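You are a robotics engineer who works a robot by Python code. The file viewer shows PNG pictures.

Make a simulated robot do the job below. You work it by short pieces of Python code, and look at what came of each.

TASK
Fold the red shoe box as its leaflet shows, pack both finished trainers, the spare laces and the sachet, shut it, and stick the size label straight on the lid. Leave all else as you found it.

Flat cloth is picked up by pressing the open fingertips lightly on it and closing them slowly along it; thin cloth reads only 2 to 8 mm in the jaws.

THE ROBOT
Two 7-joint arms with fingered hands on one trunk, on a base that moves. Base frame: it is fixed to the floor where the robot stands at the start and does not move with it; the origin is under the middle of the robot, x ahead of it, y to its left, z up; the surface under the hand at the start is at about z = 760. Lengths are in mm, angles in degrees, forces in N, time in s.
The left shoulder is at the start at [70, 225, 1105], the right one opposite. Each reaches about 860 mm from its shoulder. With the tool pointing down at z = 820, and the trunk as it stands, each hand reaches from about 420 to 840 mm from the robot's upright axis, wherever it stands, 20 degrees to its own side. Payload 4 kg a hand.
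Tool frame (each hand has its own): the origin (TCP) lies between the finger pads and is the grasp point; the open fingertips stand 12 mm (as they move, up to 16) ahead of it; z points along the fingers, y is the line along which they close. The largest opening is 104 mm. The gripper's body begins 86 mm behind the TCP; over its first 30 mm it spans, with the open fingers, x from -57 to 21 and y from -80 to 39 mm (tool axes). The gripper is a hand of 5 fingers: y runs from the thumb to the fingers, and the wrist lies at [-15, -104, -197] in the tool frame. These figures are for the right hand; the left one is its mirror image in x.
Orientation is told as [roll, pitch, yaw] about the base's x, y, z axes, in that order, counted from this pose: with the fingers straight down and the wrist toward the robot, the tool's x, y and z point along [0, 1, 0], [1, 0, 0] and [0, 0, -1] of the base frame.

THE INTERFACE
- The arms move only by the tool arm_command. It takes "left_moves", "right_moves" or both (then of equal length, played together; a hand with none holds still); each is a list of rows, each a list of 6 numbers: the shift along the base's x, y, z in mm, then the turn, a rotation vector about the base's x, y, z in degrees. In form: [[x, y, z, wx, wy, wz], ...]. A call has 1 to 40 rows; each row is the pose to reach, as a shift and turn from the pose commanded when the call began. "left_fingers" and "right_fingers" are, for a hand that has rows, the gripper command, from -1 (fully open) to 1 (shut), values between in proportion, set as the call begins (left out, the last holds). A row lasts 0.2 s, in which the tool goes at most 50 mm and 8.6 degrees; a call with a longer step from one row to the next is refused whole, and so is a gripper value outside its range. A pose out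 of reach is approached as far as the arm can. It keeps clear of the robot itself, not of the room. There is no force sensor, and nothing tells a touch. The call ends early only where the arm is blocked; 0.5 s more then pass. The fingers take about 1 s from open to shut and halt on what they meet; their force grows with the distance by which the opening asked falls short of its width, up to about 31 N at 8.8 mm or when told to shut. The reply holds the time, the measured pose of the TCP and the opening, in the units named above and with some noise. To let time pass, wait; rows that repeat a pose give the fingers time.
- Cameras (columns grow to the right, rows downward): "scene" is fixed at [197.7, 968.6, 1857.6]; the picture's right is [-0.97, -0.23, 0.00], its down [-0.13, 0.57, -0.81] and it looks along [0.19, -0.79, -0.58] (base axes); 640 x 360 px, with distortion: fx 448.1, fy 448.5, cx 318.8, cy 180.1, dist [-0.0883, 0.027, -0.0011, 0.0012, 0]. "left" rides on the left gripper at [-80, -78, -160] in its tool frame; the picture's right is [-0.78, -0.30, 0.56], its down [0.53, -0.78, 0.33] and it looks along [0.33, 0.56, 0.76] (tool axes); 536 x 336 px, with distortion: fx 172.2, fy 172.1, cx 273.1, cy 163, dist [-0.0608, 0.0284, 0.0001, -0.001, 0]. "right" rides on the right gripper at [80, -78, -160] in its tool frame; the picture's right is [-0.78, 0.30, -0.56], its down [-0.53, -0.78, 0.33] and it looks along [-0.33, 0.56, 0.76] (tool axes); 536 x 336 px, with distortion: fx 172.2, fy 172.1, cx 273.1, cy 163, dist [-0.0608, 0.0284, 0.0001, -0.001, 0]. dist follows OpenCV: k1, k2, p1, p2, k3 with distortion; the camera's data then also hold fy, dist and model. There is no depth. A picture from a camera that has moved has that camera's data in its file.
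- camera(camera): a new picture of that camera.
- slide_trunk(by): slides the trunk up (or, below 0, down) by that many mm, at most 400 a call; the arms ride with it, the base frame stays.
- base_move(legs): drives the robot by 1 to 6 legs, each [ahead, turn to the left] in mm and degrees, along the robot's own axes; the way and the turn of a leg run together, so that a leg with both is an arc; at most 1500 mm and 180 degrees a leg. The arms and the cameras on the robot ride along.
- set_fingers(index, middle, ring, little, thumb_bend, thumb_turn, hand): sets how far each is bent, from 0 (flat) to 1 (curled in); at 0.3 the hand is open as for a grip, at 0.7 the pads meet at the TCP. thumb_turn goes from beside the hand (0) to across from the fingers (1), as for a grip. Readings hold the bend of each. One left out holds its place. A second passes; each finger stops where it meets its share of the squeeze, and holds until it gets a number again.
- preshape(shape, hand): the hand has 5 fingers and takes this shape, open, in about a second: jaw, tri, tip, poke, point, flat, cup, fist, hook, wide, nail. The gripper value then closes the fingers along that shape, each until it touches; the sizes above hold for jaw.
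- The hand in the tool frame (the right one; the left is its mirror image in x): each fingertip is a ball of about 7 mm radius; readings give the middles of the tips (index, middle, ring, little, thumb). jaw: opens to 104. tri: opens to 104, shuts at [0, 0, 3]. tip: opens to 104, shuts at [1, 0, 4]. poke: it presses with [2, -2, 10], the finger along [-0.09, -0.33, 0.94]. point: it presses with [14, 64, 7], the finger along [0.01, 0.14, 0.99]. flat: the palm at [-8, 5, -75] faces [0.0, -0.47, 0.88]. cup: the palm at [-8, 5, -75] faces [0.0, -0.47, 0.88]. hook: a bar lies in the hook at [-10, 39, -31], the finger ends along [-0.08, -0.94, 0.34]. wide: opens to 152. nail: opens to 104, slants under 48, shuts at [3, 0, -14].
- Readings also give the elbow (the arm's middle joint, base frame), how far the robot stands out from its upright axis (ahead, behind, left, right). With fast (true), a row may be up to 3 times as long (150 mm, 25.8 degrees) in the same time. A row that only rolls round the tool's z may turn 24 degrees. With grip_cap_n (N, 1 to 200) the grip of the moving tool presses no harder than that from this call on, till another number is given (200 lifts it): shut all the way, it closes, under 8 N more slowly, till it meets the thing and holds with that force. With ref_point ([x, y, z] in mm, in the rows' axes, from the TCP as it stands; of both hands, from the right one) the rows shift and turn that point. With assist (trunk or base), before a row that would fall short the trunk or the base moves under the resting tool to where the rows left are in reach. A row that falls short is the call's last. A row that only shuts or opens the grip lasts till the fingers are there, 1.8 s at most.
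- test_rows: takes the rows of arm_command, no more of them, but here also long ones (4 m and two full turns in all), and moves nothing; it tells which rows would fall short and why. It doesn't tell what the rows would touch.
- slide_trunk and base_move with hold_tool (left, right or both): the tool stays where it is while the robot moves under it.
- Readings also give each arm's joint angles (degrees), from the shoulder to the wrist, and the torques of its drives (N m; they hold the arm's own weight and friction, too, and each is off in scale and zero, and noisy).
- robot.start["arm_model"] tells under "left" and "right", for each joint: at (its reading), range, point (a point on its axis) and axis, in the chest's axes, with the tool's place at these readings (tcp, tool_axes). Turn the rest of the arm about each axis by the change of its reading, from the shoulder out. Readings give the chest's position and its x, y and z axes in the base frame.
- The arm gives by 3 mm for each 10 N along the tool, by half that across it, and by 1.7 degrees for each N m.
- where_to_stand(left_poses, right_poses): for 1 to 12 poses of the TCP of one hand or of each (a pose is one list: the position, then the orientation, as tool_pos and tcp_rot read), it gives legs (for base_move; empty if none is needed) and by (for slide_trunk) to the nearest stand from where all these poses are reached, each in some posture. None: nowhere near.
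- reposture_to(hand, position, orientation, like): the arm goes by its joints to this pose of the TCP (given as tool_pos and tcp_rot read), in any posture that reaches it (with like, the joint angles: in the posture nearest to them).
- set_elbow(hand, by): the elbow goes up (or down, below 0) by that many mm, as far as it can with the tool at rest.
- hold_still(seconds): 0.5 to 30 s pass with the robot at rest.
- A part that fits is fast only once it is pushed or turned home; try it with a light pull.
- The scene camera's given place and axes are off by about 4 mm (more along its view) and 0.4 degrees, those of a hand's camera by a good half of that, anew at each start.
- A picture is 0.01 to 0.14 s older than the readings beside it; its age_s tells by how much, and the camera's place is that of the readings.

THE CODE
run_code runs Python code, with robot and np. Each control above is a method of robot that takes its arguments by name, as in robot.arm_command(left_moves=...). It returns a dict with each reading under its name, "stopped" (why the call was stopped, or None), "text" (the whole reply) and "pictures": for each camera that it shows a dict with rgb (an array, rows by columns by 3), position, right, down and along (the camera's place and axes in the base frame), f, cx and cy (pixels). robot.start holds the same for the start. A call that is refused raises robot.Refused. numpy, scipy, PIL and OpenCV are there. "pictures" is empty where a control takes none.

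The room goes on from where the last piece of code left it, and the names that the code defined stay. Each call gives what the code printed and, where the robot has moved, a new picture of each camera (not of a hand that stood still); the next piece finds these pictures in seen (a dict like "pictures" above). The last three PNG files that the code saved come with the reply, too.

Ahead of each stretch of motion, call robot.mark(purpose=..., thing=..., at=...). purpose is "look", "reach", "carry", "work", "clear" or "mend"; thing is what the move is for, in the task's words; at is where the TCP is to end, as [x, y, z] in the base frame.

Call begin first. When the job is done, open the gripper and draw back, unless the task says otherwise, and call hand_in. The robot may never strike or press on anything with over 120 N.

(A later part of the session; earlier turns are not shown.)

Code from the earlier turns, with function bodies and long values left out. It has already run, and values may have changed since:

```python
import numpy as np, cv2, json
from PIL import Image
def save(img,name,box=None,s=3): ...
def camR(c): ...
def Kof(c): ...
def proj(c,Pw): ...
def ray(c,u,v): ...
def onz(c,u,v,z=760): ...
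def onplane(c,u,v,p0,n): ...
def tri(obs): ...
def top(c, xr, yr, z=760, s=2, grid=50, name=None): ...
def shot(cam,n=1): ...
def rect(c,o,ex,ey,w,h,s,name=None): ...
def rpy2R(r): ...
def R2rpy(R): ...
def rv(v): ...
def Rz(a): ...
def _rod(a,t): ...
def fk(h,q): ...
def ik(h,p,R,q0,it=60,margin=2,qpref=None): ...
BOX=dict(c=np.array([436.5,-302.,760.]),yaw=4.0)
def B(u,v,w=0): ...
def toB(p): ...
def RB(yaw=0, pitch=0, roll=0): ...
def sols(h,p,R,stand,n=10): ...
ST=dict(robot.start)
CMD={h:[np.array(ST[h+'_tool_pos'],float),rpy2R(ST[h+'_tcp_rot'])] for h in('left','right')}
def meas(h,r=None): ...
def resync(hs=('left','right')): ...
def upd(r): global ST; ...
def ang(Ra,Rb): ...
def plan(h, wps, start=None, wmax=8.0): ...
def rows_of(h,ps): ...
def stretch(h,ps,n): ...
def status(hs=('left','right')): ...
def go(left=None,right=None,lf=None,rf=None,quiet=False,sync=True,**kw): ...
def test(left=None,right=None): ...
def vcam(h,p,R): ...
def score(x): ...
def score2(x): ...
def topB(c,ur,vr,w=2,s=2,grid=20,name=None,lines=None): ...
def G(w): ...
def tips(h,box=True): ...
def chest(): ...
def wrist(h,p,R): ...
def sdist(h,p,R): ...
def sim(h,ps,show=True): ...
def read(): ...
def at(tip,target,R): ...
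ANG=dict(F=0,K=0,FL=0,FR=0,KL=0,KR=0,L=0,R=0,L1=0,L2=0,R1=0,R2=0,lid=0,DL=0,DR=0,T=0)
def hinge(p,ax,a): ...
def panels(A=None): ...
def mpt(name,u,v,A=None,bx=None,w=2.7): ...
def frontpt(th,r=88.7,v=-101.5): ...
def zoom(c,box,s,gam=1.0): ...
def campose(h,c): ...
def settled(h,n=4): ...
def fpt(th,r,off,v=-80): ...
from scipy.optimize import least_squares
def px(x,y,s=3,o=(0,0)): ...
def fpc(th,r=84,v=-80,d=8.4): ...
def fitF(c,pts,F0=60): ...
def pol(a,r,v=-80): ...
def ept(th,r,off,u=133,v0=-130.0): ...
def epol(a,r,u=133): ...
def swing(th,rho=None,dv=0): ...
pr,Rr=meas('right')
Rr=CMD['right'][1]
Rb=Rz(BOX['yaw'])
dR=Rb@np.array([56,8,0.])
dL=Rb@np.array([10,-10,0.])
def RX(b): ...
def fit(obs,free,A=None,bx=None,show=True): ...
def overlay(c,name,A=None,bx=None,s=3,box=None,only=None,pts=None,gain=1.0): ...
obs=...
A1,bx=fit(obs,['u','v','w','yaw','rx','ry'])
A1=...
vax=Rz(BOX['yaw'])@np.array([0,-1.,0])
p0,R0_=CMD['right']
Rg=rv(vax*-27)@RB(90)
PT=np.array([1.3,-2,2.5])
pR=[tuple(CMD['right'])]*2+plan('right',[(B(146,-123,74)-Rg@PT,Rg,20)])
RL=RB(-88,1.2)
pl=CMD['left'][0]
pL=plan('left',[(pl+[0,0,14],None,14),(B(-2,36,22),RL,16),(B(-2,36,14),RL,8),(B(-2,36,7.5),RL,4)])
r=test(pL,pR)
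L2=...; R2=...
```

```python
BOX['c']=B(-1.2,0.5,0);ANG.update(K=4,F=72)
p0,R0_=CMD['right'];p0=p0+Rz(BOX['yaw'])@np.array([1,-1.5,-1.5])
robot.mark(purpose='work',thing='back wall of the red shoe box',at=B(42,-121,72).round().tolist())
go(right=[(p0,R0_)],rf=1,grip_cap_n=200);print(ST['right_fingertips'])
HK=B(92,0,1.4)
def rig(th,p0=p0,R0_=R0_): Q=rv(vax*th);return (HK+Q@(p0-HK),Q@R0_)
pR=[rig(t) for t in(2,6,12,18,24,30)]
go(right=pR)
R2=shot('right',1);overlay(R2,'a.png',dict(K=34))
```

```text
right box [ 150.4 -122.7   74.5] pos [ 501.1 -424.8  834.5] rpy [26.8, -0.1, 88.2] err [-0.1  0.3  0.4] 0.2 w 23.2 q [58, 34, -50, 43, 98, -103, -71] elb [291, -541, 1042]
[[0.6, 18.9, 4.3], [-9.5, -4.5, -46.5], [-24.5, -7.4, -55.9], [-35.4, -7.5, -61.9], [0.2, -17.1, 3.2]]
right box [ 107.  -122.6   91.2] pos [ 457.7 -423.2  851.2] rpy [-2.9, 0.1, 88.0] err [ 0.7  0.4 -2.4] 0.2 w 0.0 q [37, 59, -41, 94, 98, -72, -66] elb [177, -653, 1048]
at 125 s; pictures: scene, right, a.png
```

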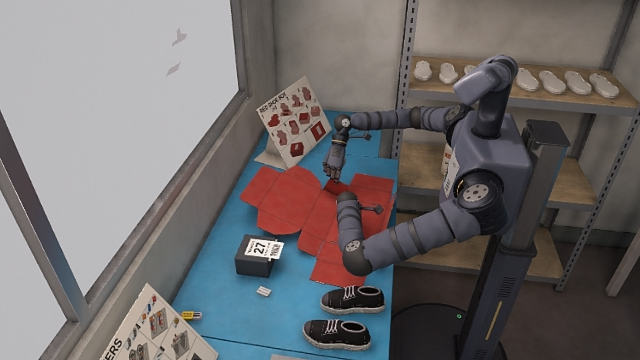

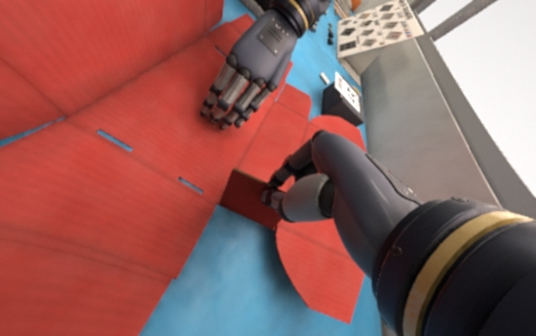

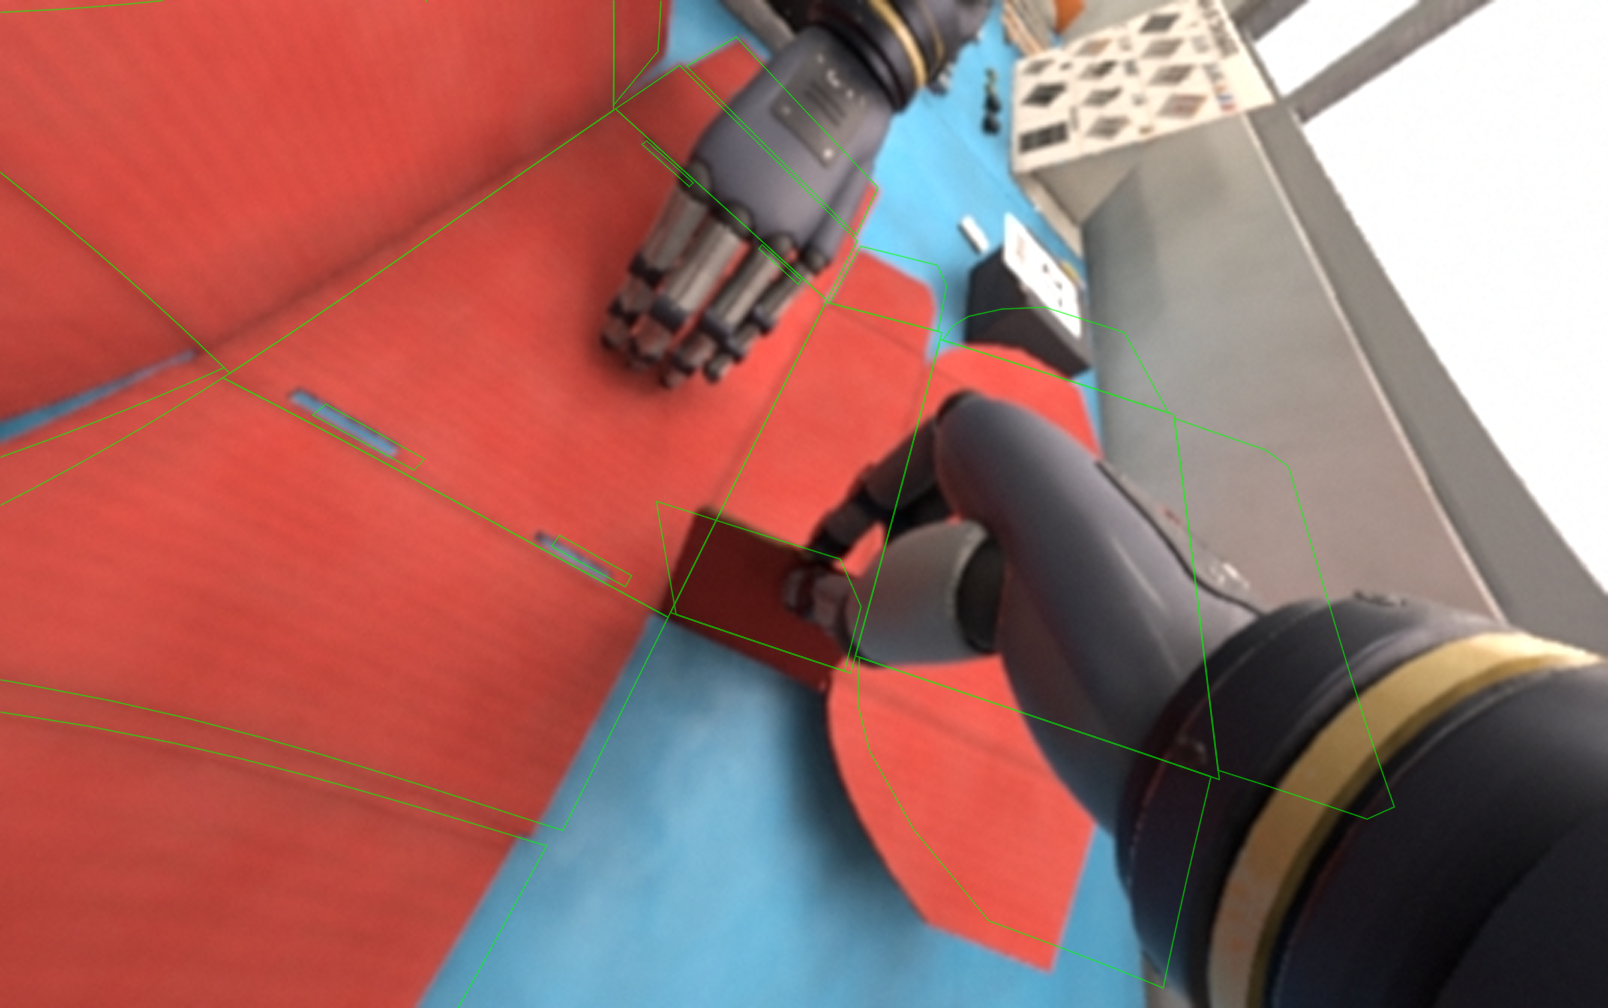

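```python
L2=shot('left',1)
obs=[(R2,'base',-67,-127,1.4,*px(294,395)),(R2,'base',-30,-127,1.4,*px(396,453)),(R2,'base',30,-127,1.4,*px(537,537)),(R2,'base',67,-127,1.4,*px(609,577)),(R2,'R',92,-225,1.4,*px(533,836)),(R2,'L2',-86,322,1.4,*px(742,40)),(R2,'L2',86,322,1.4,*px(878,188)),(R2,'base',-92,-133,1.4,*px(194,353))]
A1,bx=fit(obs,['u','v','yaw'])
A1,_=fit([(R2,'K',183,-126,1.4,*px(824,686)),(R2,'K',183,126,1.4,*px(930,360)),(R2,'DR',328,-204,1.4,*px(1050,970)),(R2,'KR',99,-218,1.4,*px(704,507))],['K','lid','KR'],dict(K=20,KR=97),bx)
BOX.update(bx);ANG.update(A1)
def toP(name,p): M=panels()[name][0];return (np.linalg.inv(M)@np.r_[toB(p),1])[:3].round(1)
print(tips('right'),[toP('KR',t) for t in tips('right',False)[[0,4]]]);print(ST['right_fingertips'],ST['left_fingertips']);status()
overlay(R2,'a.png');overlay(L2,'b.png')
```

```text
{'u': -5.0, 'v': -1.3, 'yaw': -1.5} c [ 349.8 -298.3  760. ] yaw -3.4 res [ 0.3 -0.2  0.3  0.1 -0.7 -0.9 -0.   0.2 -1.  -1.3 -0.9 -0.1  0.3  1.1
  0.1  2.1]
{'K': 19.5, 'lid': -2.7, 'KR': 101.7} c [ 349.8 -298.3  760. ] yaw -3.4 res [ 0.6 -2.5 -1.2  0.5  0.3 -0.6  0.   0. ]
[[ 114.4 -111.4   87.7]
 [ 121.3 -121.4  145.9]
 [ 137.1 -123.6  154.6]
 [ 148.2 -124.9  160.7]
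 [ 116.2 -120.9   89.1]] [array([ 142. , -206.7,    5.1]), array([ 144.2, -205.4,   -4.3])]
[[0.8, 6.9, 3.5], [-8.8, -3.3, -54.3], [-25.0, -5.9, -62.2], [-36.3, -7.5, -67.7], [-0.9, -2.6, 2.2]] [[-6.0, 58.6, 3.2], [9.9, 59.3, 4.4], [28.4, 59.8, -0.4], [43.0, 57.0, -19.8], [0.7, -56.7, 0.7]]
left box [ 2.5 35.  12.3] pos [ 354.3 -263.5  772.3] rpy [0.2, -1.6, -89.8] err [-0.8 -1.9  4.8] 0.5 w 94.6 q [61, 14, -93, 92, 73, -44, -18] elb [281, 140, 1024]
right box [ 115.2 -118.3   91.2] pos [ 457.7 -423.2  851.2] rpy [-2.9, 0.1, 88.0] err [ 0.7  0.5 -2.4] 0.2 w 0.0 q [37, 59, -41, 94, 98, -72, -66] elb [177, -653, 1048]
at 127 s; pictures: a.png, b.png
```

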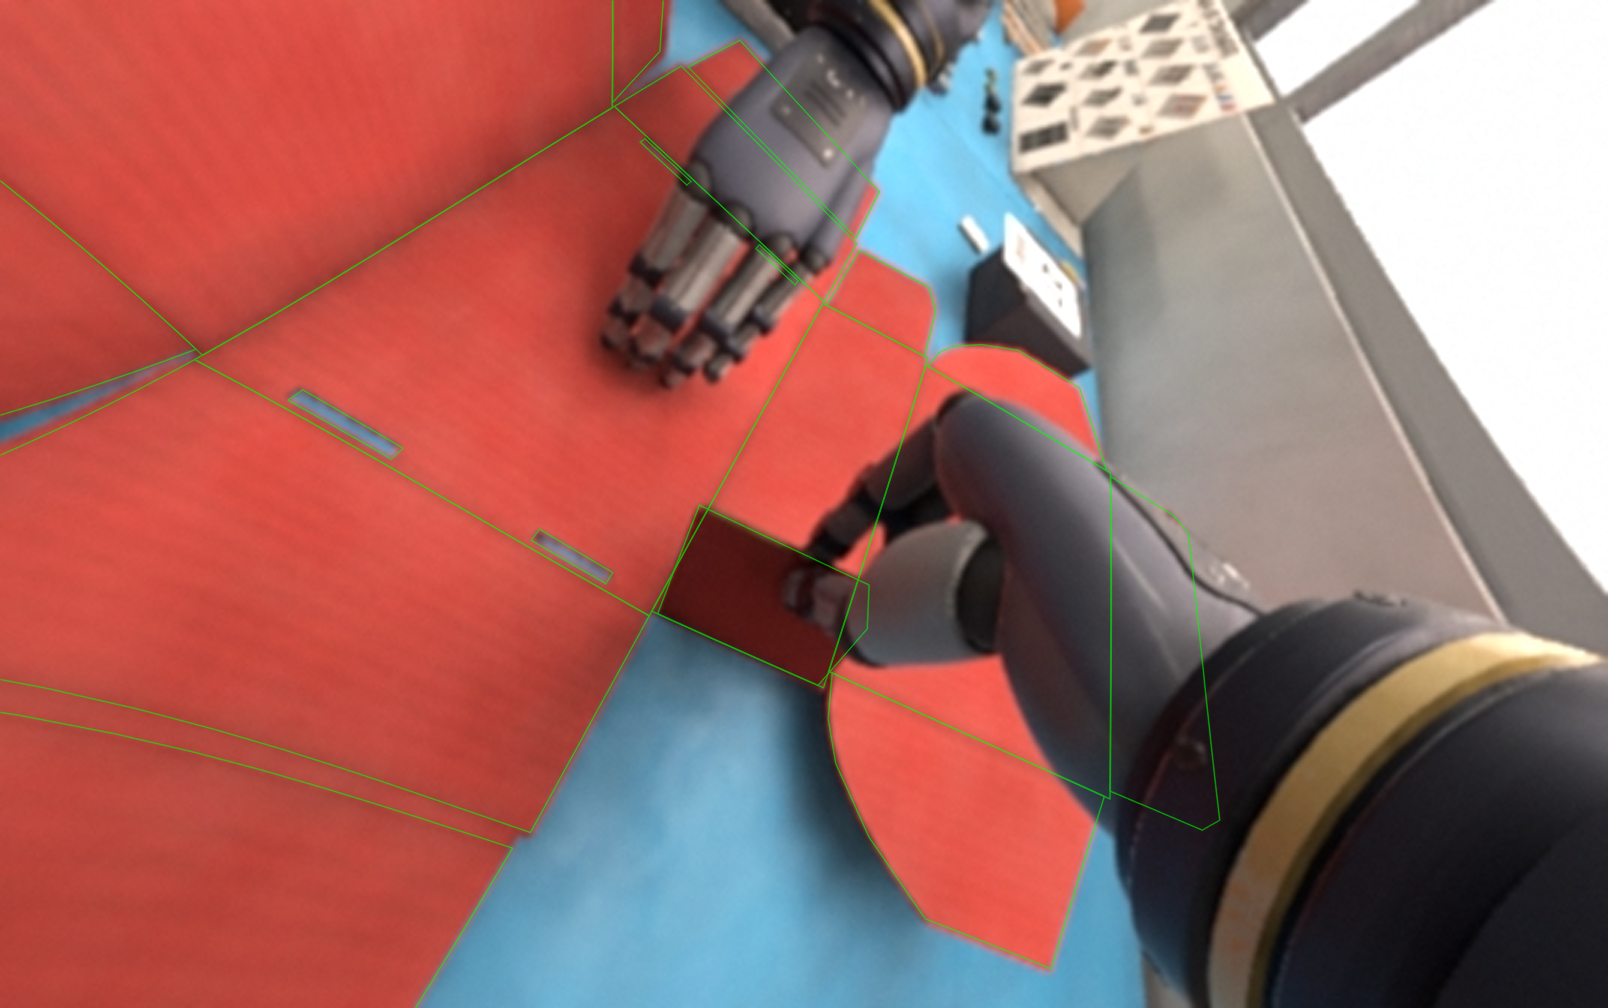

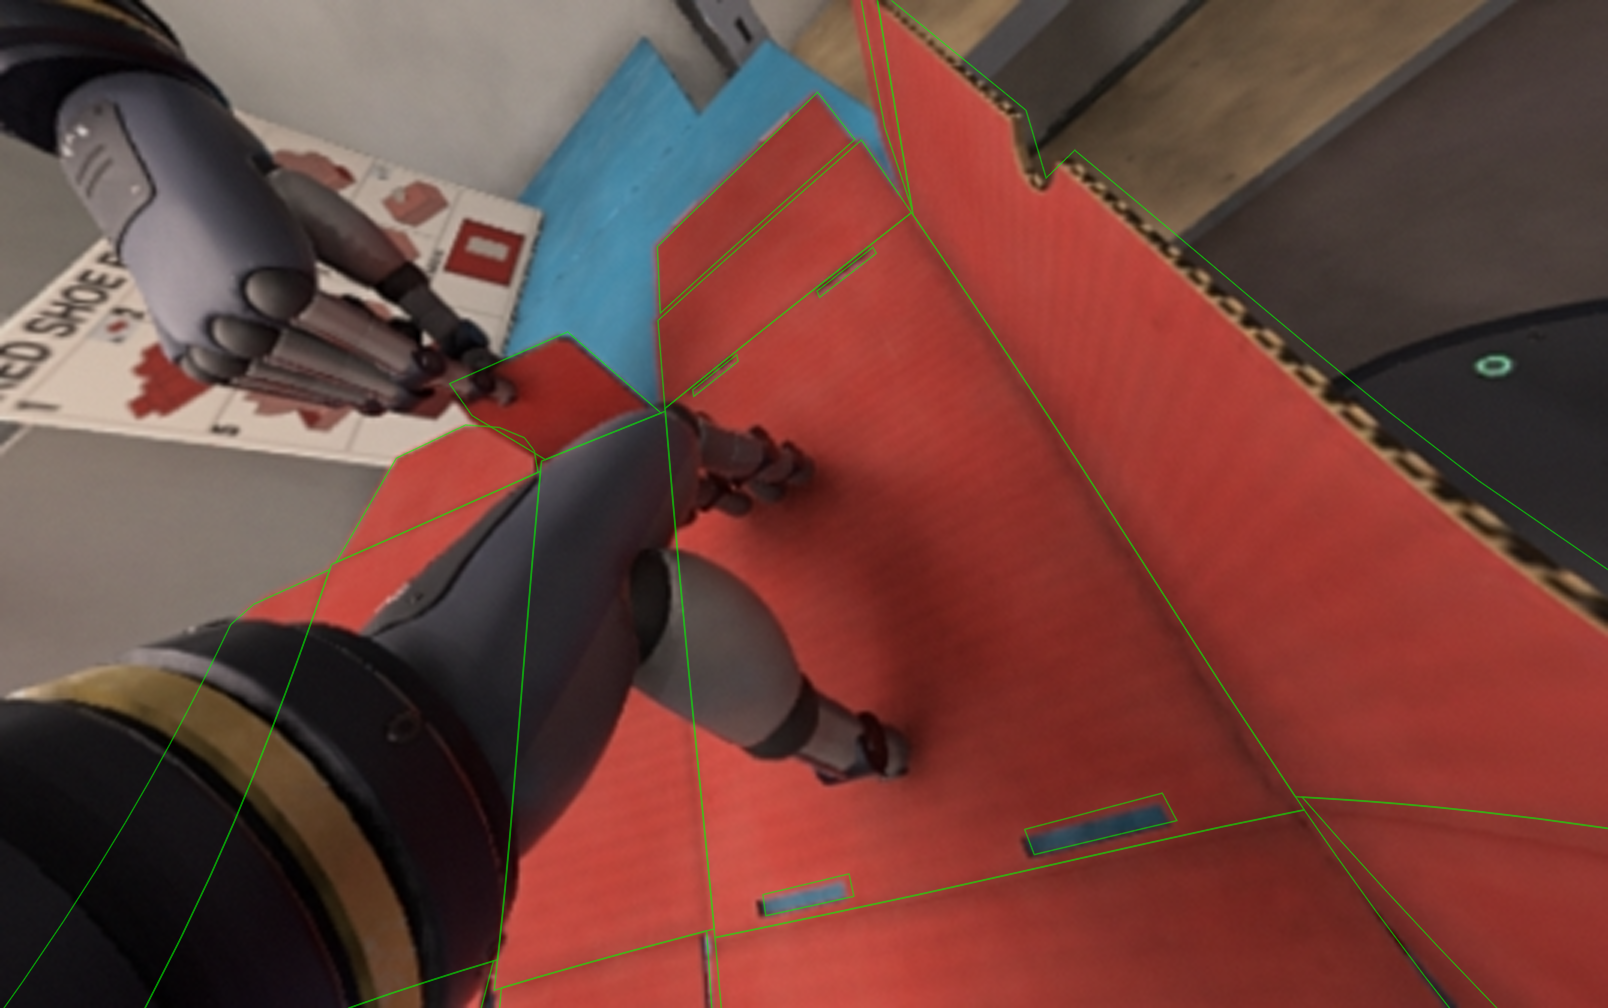

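```python
vax=Rz(BOX['yaw'])@np.array([0,-1.,0]);HK=B(92,0,1.4)
ft=np.array(ST['right_fingertips']);PT=(ft[0]+ft[4])/2
pm,Rm=meas('right');Rm=CMD['right'][1];q=toB(pm+Rm@PT);r0=np.hypot(q[0]-92,q[2]-1.4);a0=np.degrees(np.arctan2(q[2]-1.4,q[0]-92));K0=ANG['K'];print(q,r0,a0)
def sw(K,press,rho):
    t=np.radians(a0+K-K0);r=r0-press;R=rv(vax*rho)@Rm
    return (B(92+r*np.cos(t),q[1],1.4+r*np.sin(t))-R@PT,R)
p0,R0_=CMD['left'];pL=[(p0+[0,0,-1.5],R0_),(p0+[0,0,-2.8],R0_)]
pR=[sw(K0,1,0),sw(K0+1,3.5,2)]+[sw(K,5,K-K0+2) for K in(25,30,36,43,50)]
robot.mark(purpose='work',thing='back wall of the red shoe box',at=pR[-1][0].round().tolist())
go(pL,pR,sync=False)
R2=shot('right',1);overlay(R2,'a.png',dict(K=50))
```

```text
[ 115.3179241  -116.15375929   88.35652262] 90.02867549359974 74.98893846639551
left box [ 2.2 35.4 12.3] pos [ 354.1 -263.   772.3] rpy [0.3, -1.6, -89.7] err [-1.  -1.4  7.6] 0.5 w 93.6 q [61, 13, -93, 91, 73, -44, -18] elb [282, 137, 1022]
right box [  66.  -114.9   90. ] pos [ 408.8 -416.9  850. ] rpy [-36.0, 0.4, 88.0] err [-1.7  3.4  4.3] 0.7 w 0.0 q [9, 82, -38, 123, 77, -23, -64] elb [81, -711, 1122]
at 130 s; pictures: scene, right, a.png
```

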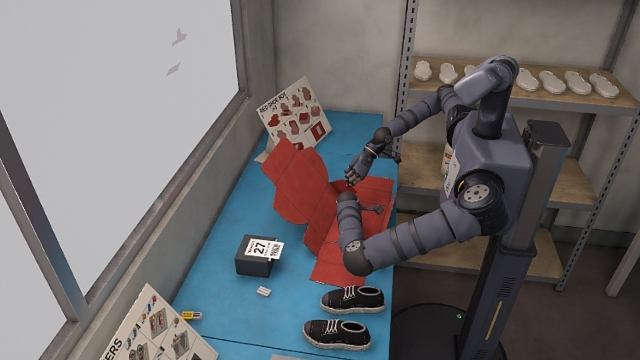

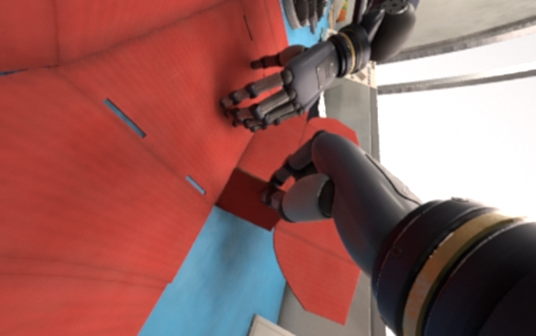

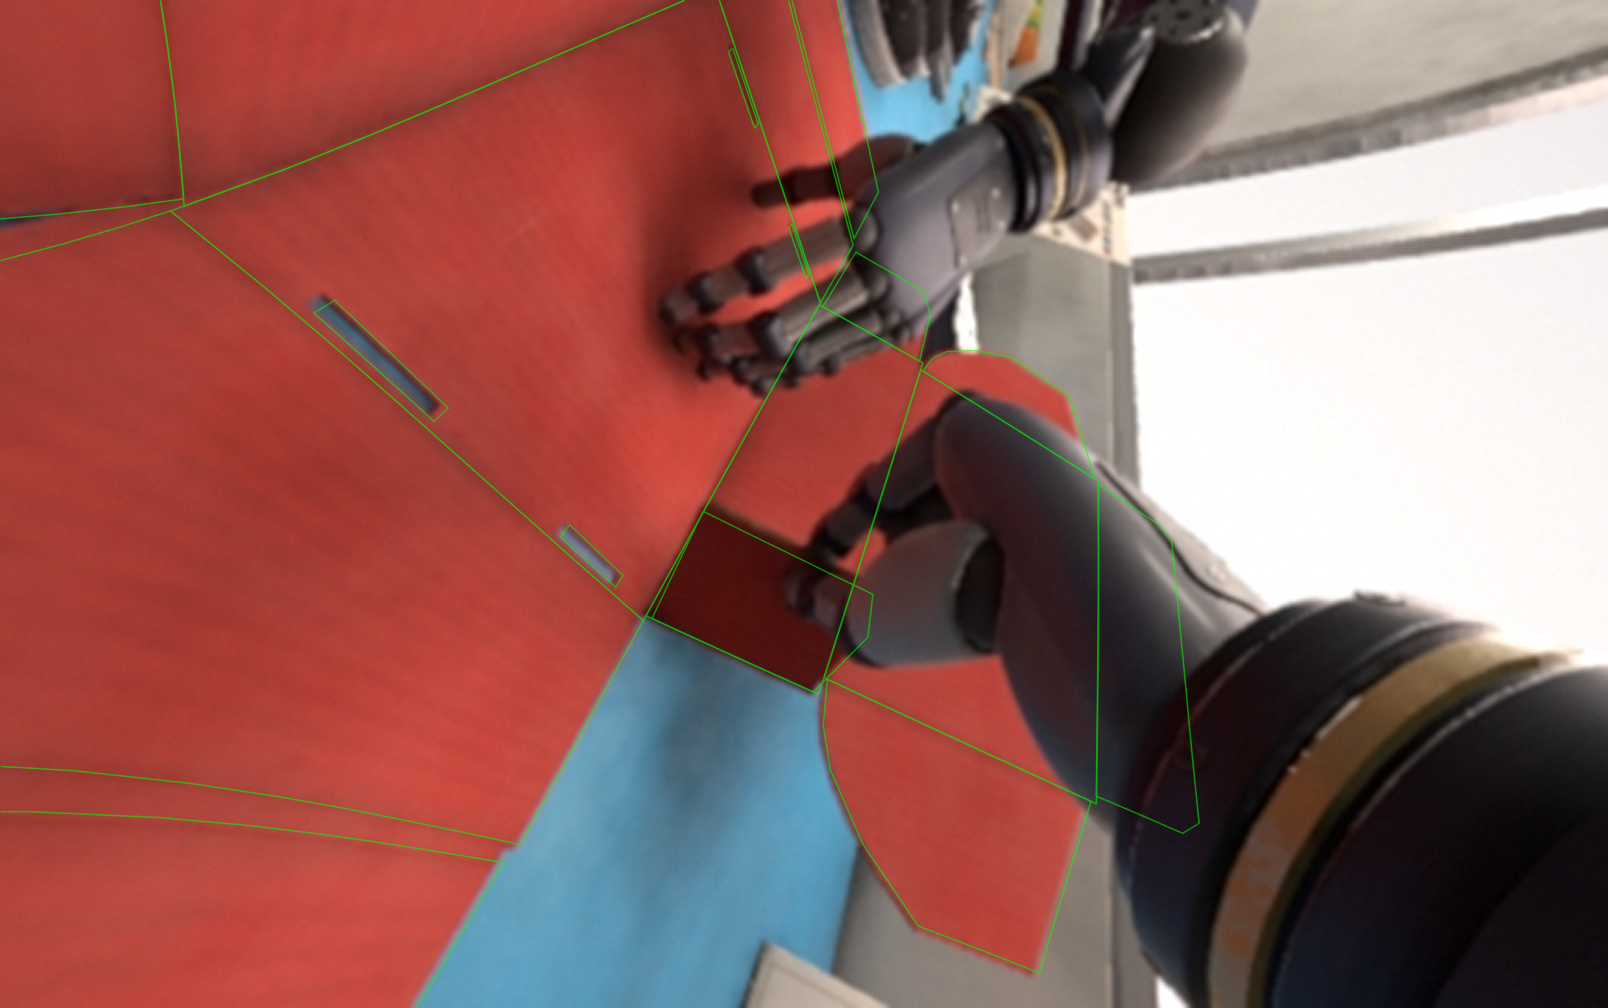

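```python
print(BOX, ANG, HK, PT, vax)
status()
```

```text
{'c': array([ 349.76556584, -298.25036085,  760.        ]), 'yaw': np.float64(-3.4100732097907143)} {'F': 72, 'K': np.float64(19.546376940883935), 'FL': -9, 'FR': -9, 'KL': 0, 'KR': np.float64(101.7117850876358), 'L': 0, 'R': 0, 'L1': 0, 'L2': 0, 'R1': 0, 'R2': 0, 'lid': np.float64(-2.6853380326446215), 'DL': 0, 'DR': 0, 'T': 0} [ 441.60266934 -303.72269325  761.4       ] [-0.05  2.15  2.85] [-0.05948187 -0.99822939  0.        ]
left box [ 2.2 35.4 12.3] pos [ 354.1 -263.   772.3] rpy [0.3, -1.6, -89.7] err [-1.  -1.4  7.6] 0.5 w 93.6 q [61, 13, -93, 91, 73, -44, -18] elb [282, 137, 1022]
right box [  66.  -114.9   90. ] pos [ 408.8 -416.9  850. ] rpy [-36.0, 0.4, 88.0] err [-1.7  3.4  4.3] 0.7 w 0.0 q [9, 82, -38, 123, 77, -23, -64] elb [81, -711, 1122]
at 130 s; pictures: none, as the robot has not moved
```

```python
ANG['K']=50
cs=shot('scene');cl=shot('left');cr=shot('right')
overlay(cs,'s.png',s=4,box=(230,60,560,300))
overlay(cl,'l.png',s=3);overlay(cr,'r.png',s=3)
```

```text
at 132 s; pictures: s.png, l.png, r.png
```

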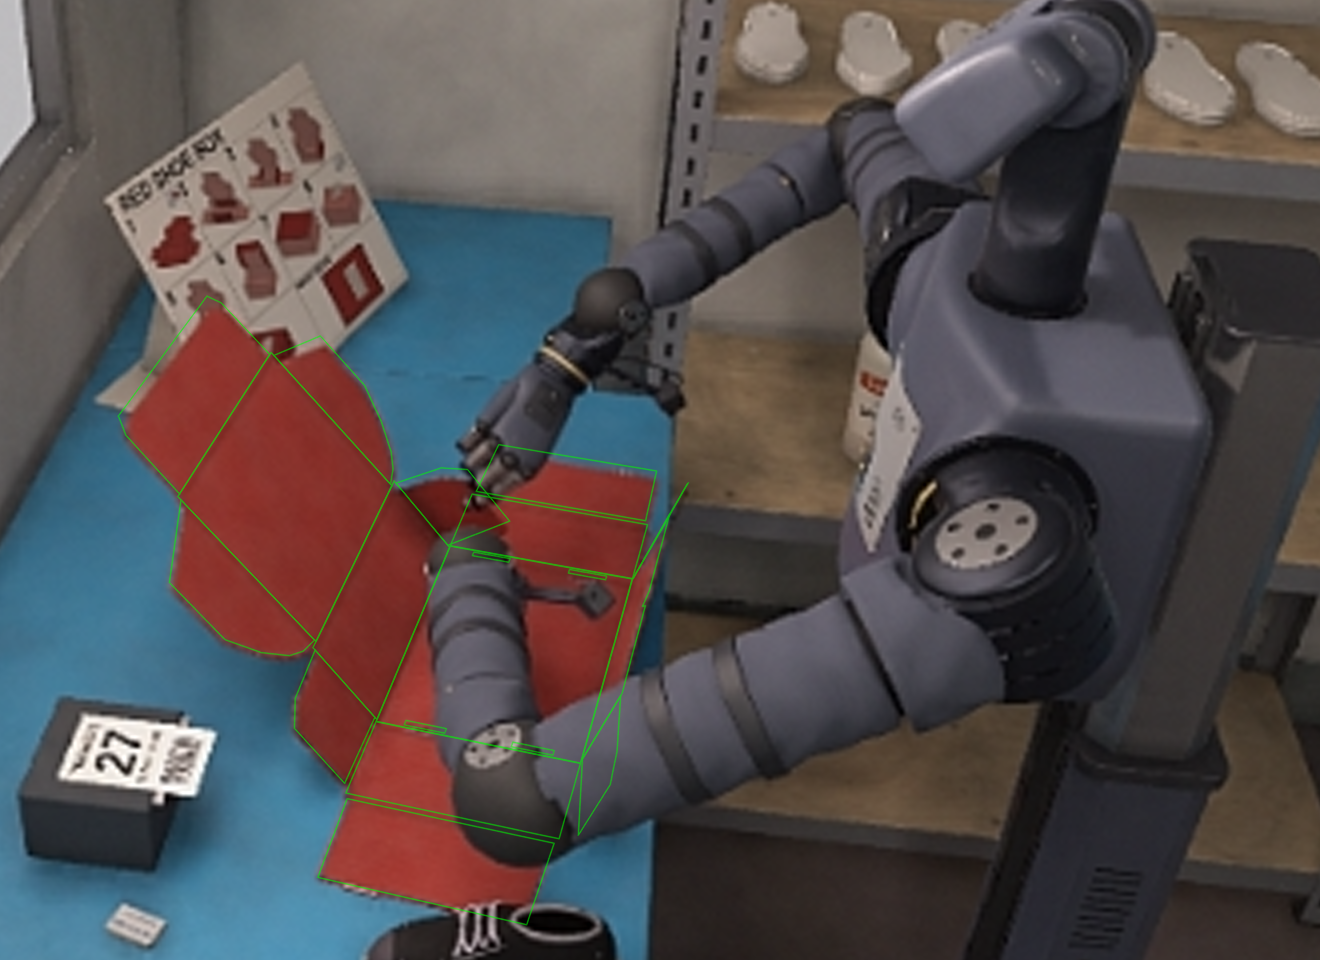

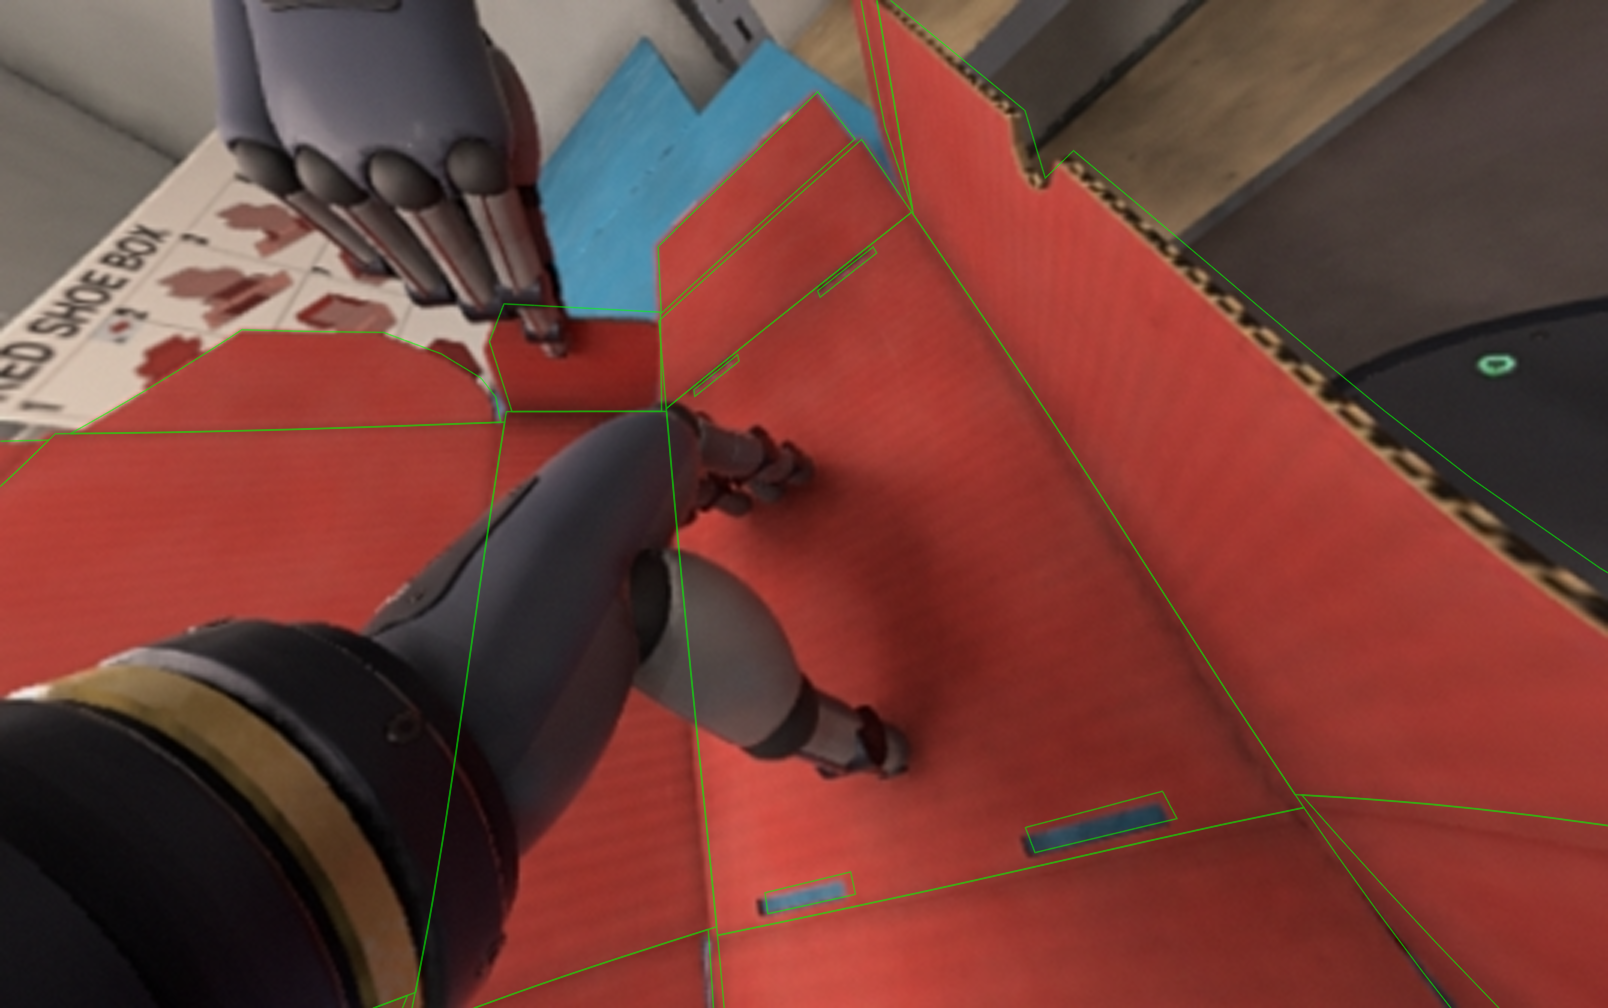

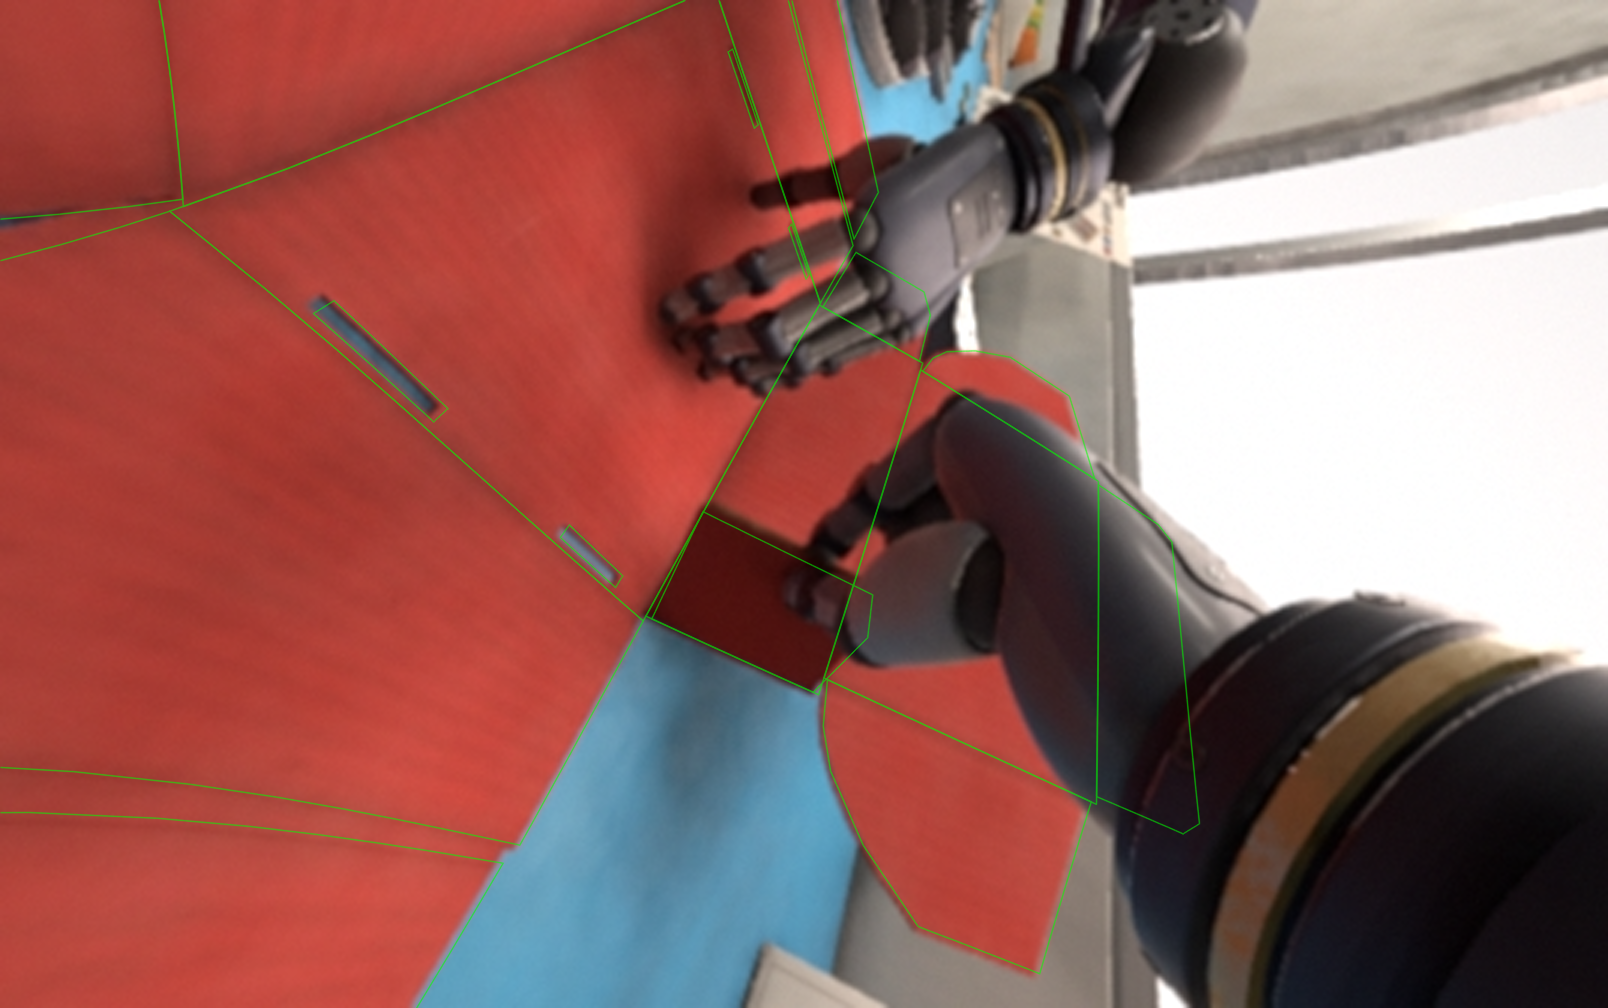

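```python
print(np.round(ST['right_fingertips'],1), a0,K0,r0,q)
ps=[sw(K,5,min(37,32.5+(K-50)*0.3)) for K in (56,62,68,74,80,85,88)]
print([toB(p).round(1) for p,R in ps])
sim('right',ps)
```

```text
[[  0.8   6.9   3.5]
 [ -8.2  -1.6 -59.8]
 [-25.3  -4.4 -66.5]
 [-37.2  -5.6 -71. ]
 [ -0.9  -2.6   2.2]] 74.98893846639551 19.546376940883935 90.02867549359974 [ 115.3179241  -116.15375929   88.35652262]
[array([  59.2, -118.3,   82.8]), array([  51. , -118.3,   79.1]), array([  43.3, -118.3,   74.5]), array([  36.2, -118.3,   69.2]), array([  29.6, -118.3,   63.2]), array([  24.6, -118.3,   57.7]), array([  21.9, -118.3,   54.2])]
(337, 0, [7, 83, -38, 124, 73, -19, -61], [77, -709, 1130])
(330, 0, [3, 84, -38, 125, 64, -15, -55], [74, -710, 1136])
(326, 0, [0, 85, -37, 126, 56, -13, -49], [71, -711, 1139])
(324, 0, [-3, 85, -36, 127, 51, -12, -44], [69, -711, 1140])
(323, 0, [-6, 85, -35, 127, 45, -11, -40], [67, -711, 1139])
(323, 0, [-9, 84, -33, 127, 41, -10, -37], [65, -711, 1137])
(323, 0, [-10, 84, -33, 127, 39, -10, -35], [64, -711, 1135])
(323, 0, [-10, 84, -33, 127, 39, -10, -35], [64, -711, 1135])
at 132 s; pictures: none, as the robot has not moved
```

```python
robot.mark(purpose='work',thing='red shoe box: back wall up',at=ps[-1][0].round().tolist())
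go(right=ps)
status(('left',))
print(tips('right'))
ANG['K']=88
cs=shot('scene');cl=shot('left');cr=shot('right')
overlay(cs,'s.png',s=4,box=(230,40,560,300))
overlay(cl,'l.png',s=3);overlay(cr,'r.png',s=3)
```

```text
right box [  19.8 -112.9   59.2] pos [ 362.8 -412.1  819.2] rpy [-40.5, 0.4, 88.4] err [-2.1  5.4  5. ] 0.9 w 0.0 q [-11, 84, -32, 128, 37, -10, -33] elb [66, -712, 1134]
left box [ 4.  35.9 13.3] pos [ 355.9 -262.7  773.3] rpy [0.5, -1.4, -89.7] err [ 0.8 -1.   8.6] 0.6 w 93.7 q [61, 13, -93, 91, 73, -44, -18] elb [283, 140, 1023]
[[  21.6 -104.1   54.9]
 [ -12.8 -115.1  110. ]
 [  -4.  -117.6  126.2]
 [   2.1 -118.5  137.4]
 [  19.8 -114.1   56.6]]
at 135 s; pictures: scene, right, s.png, l.png, r.png
```

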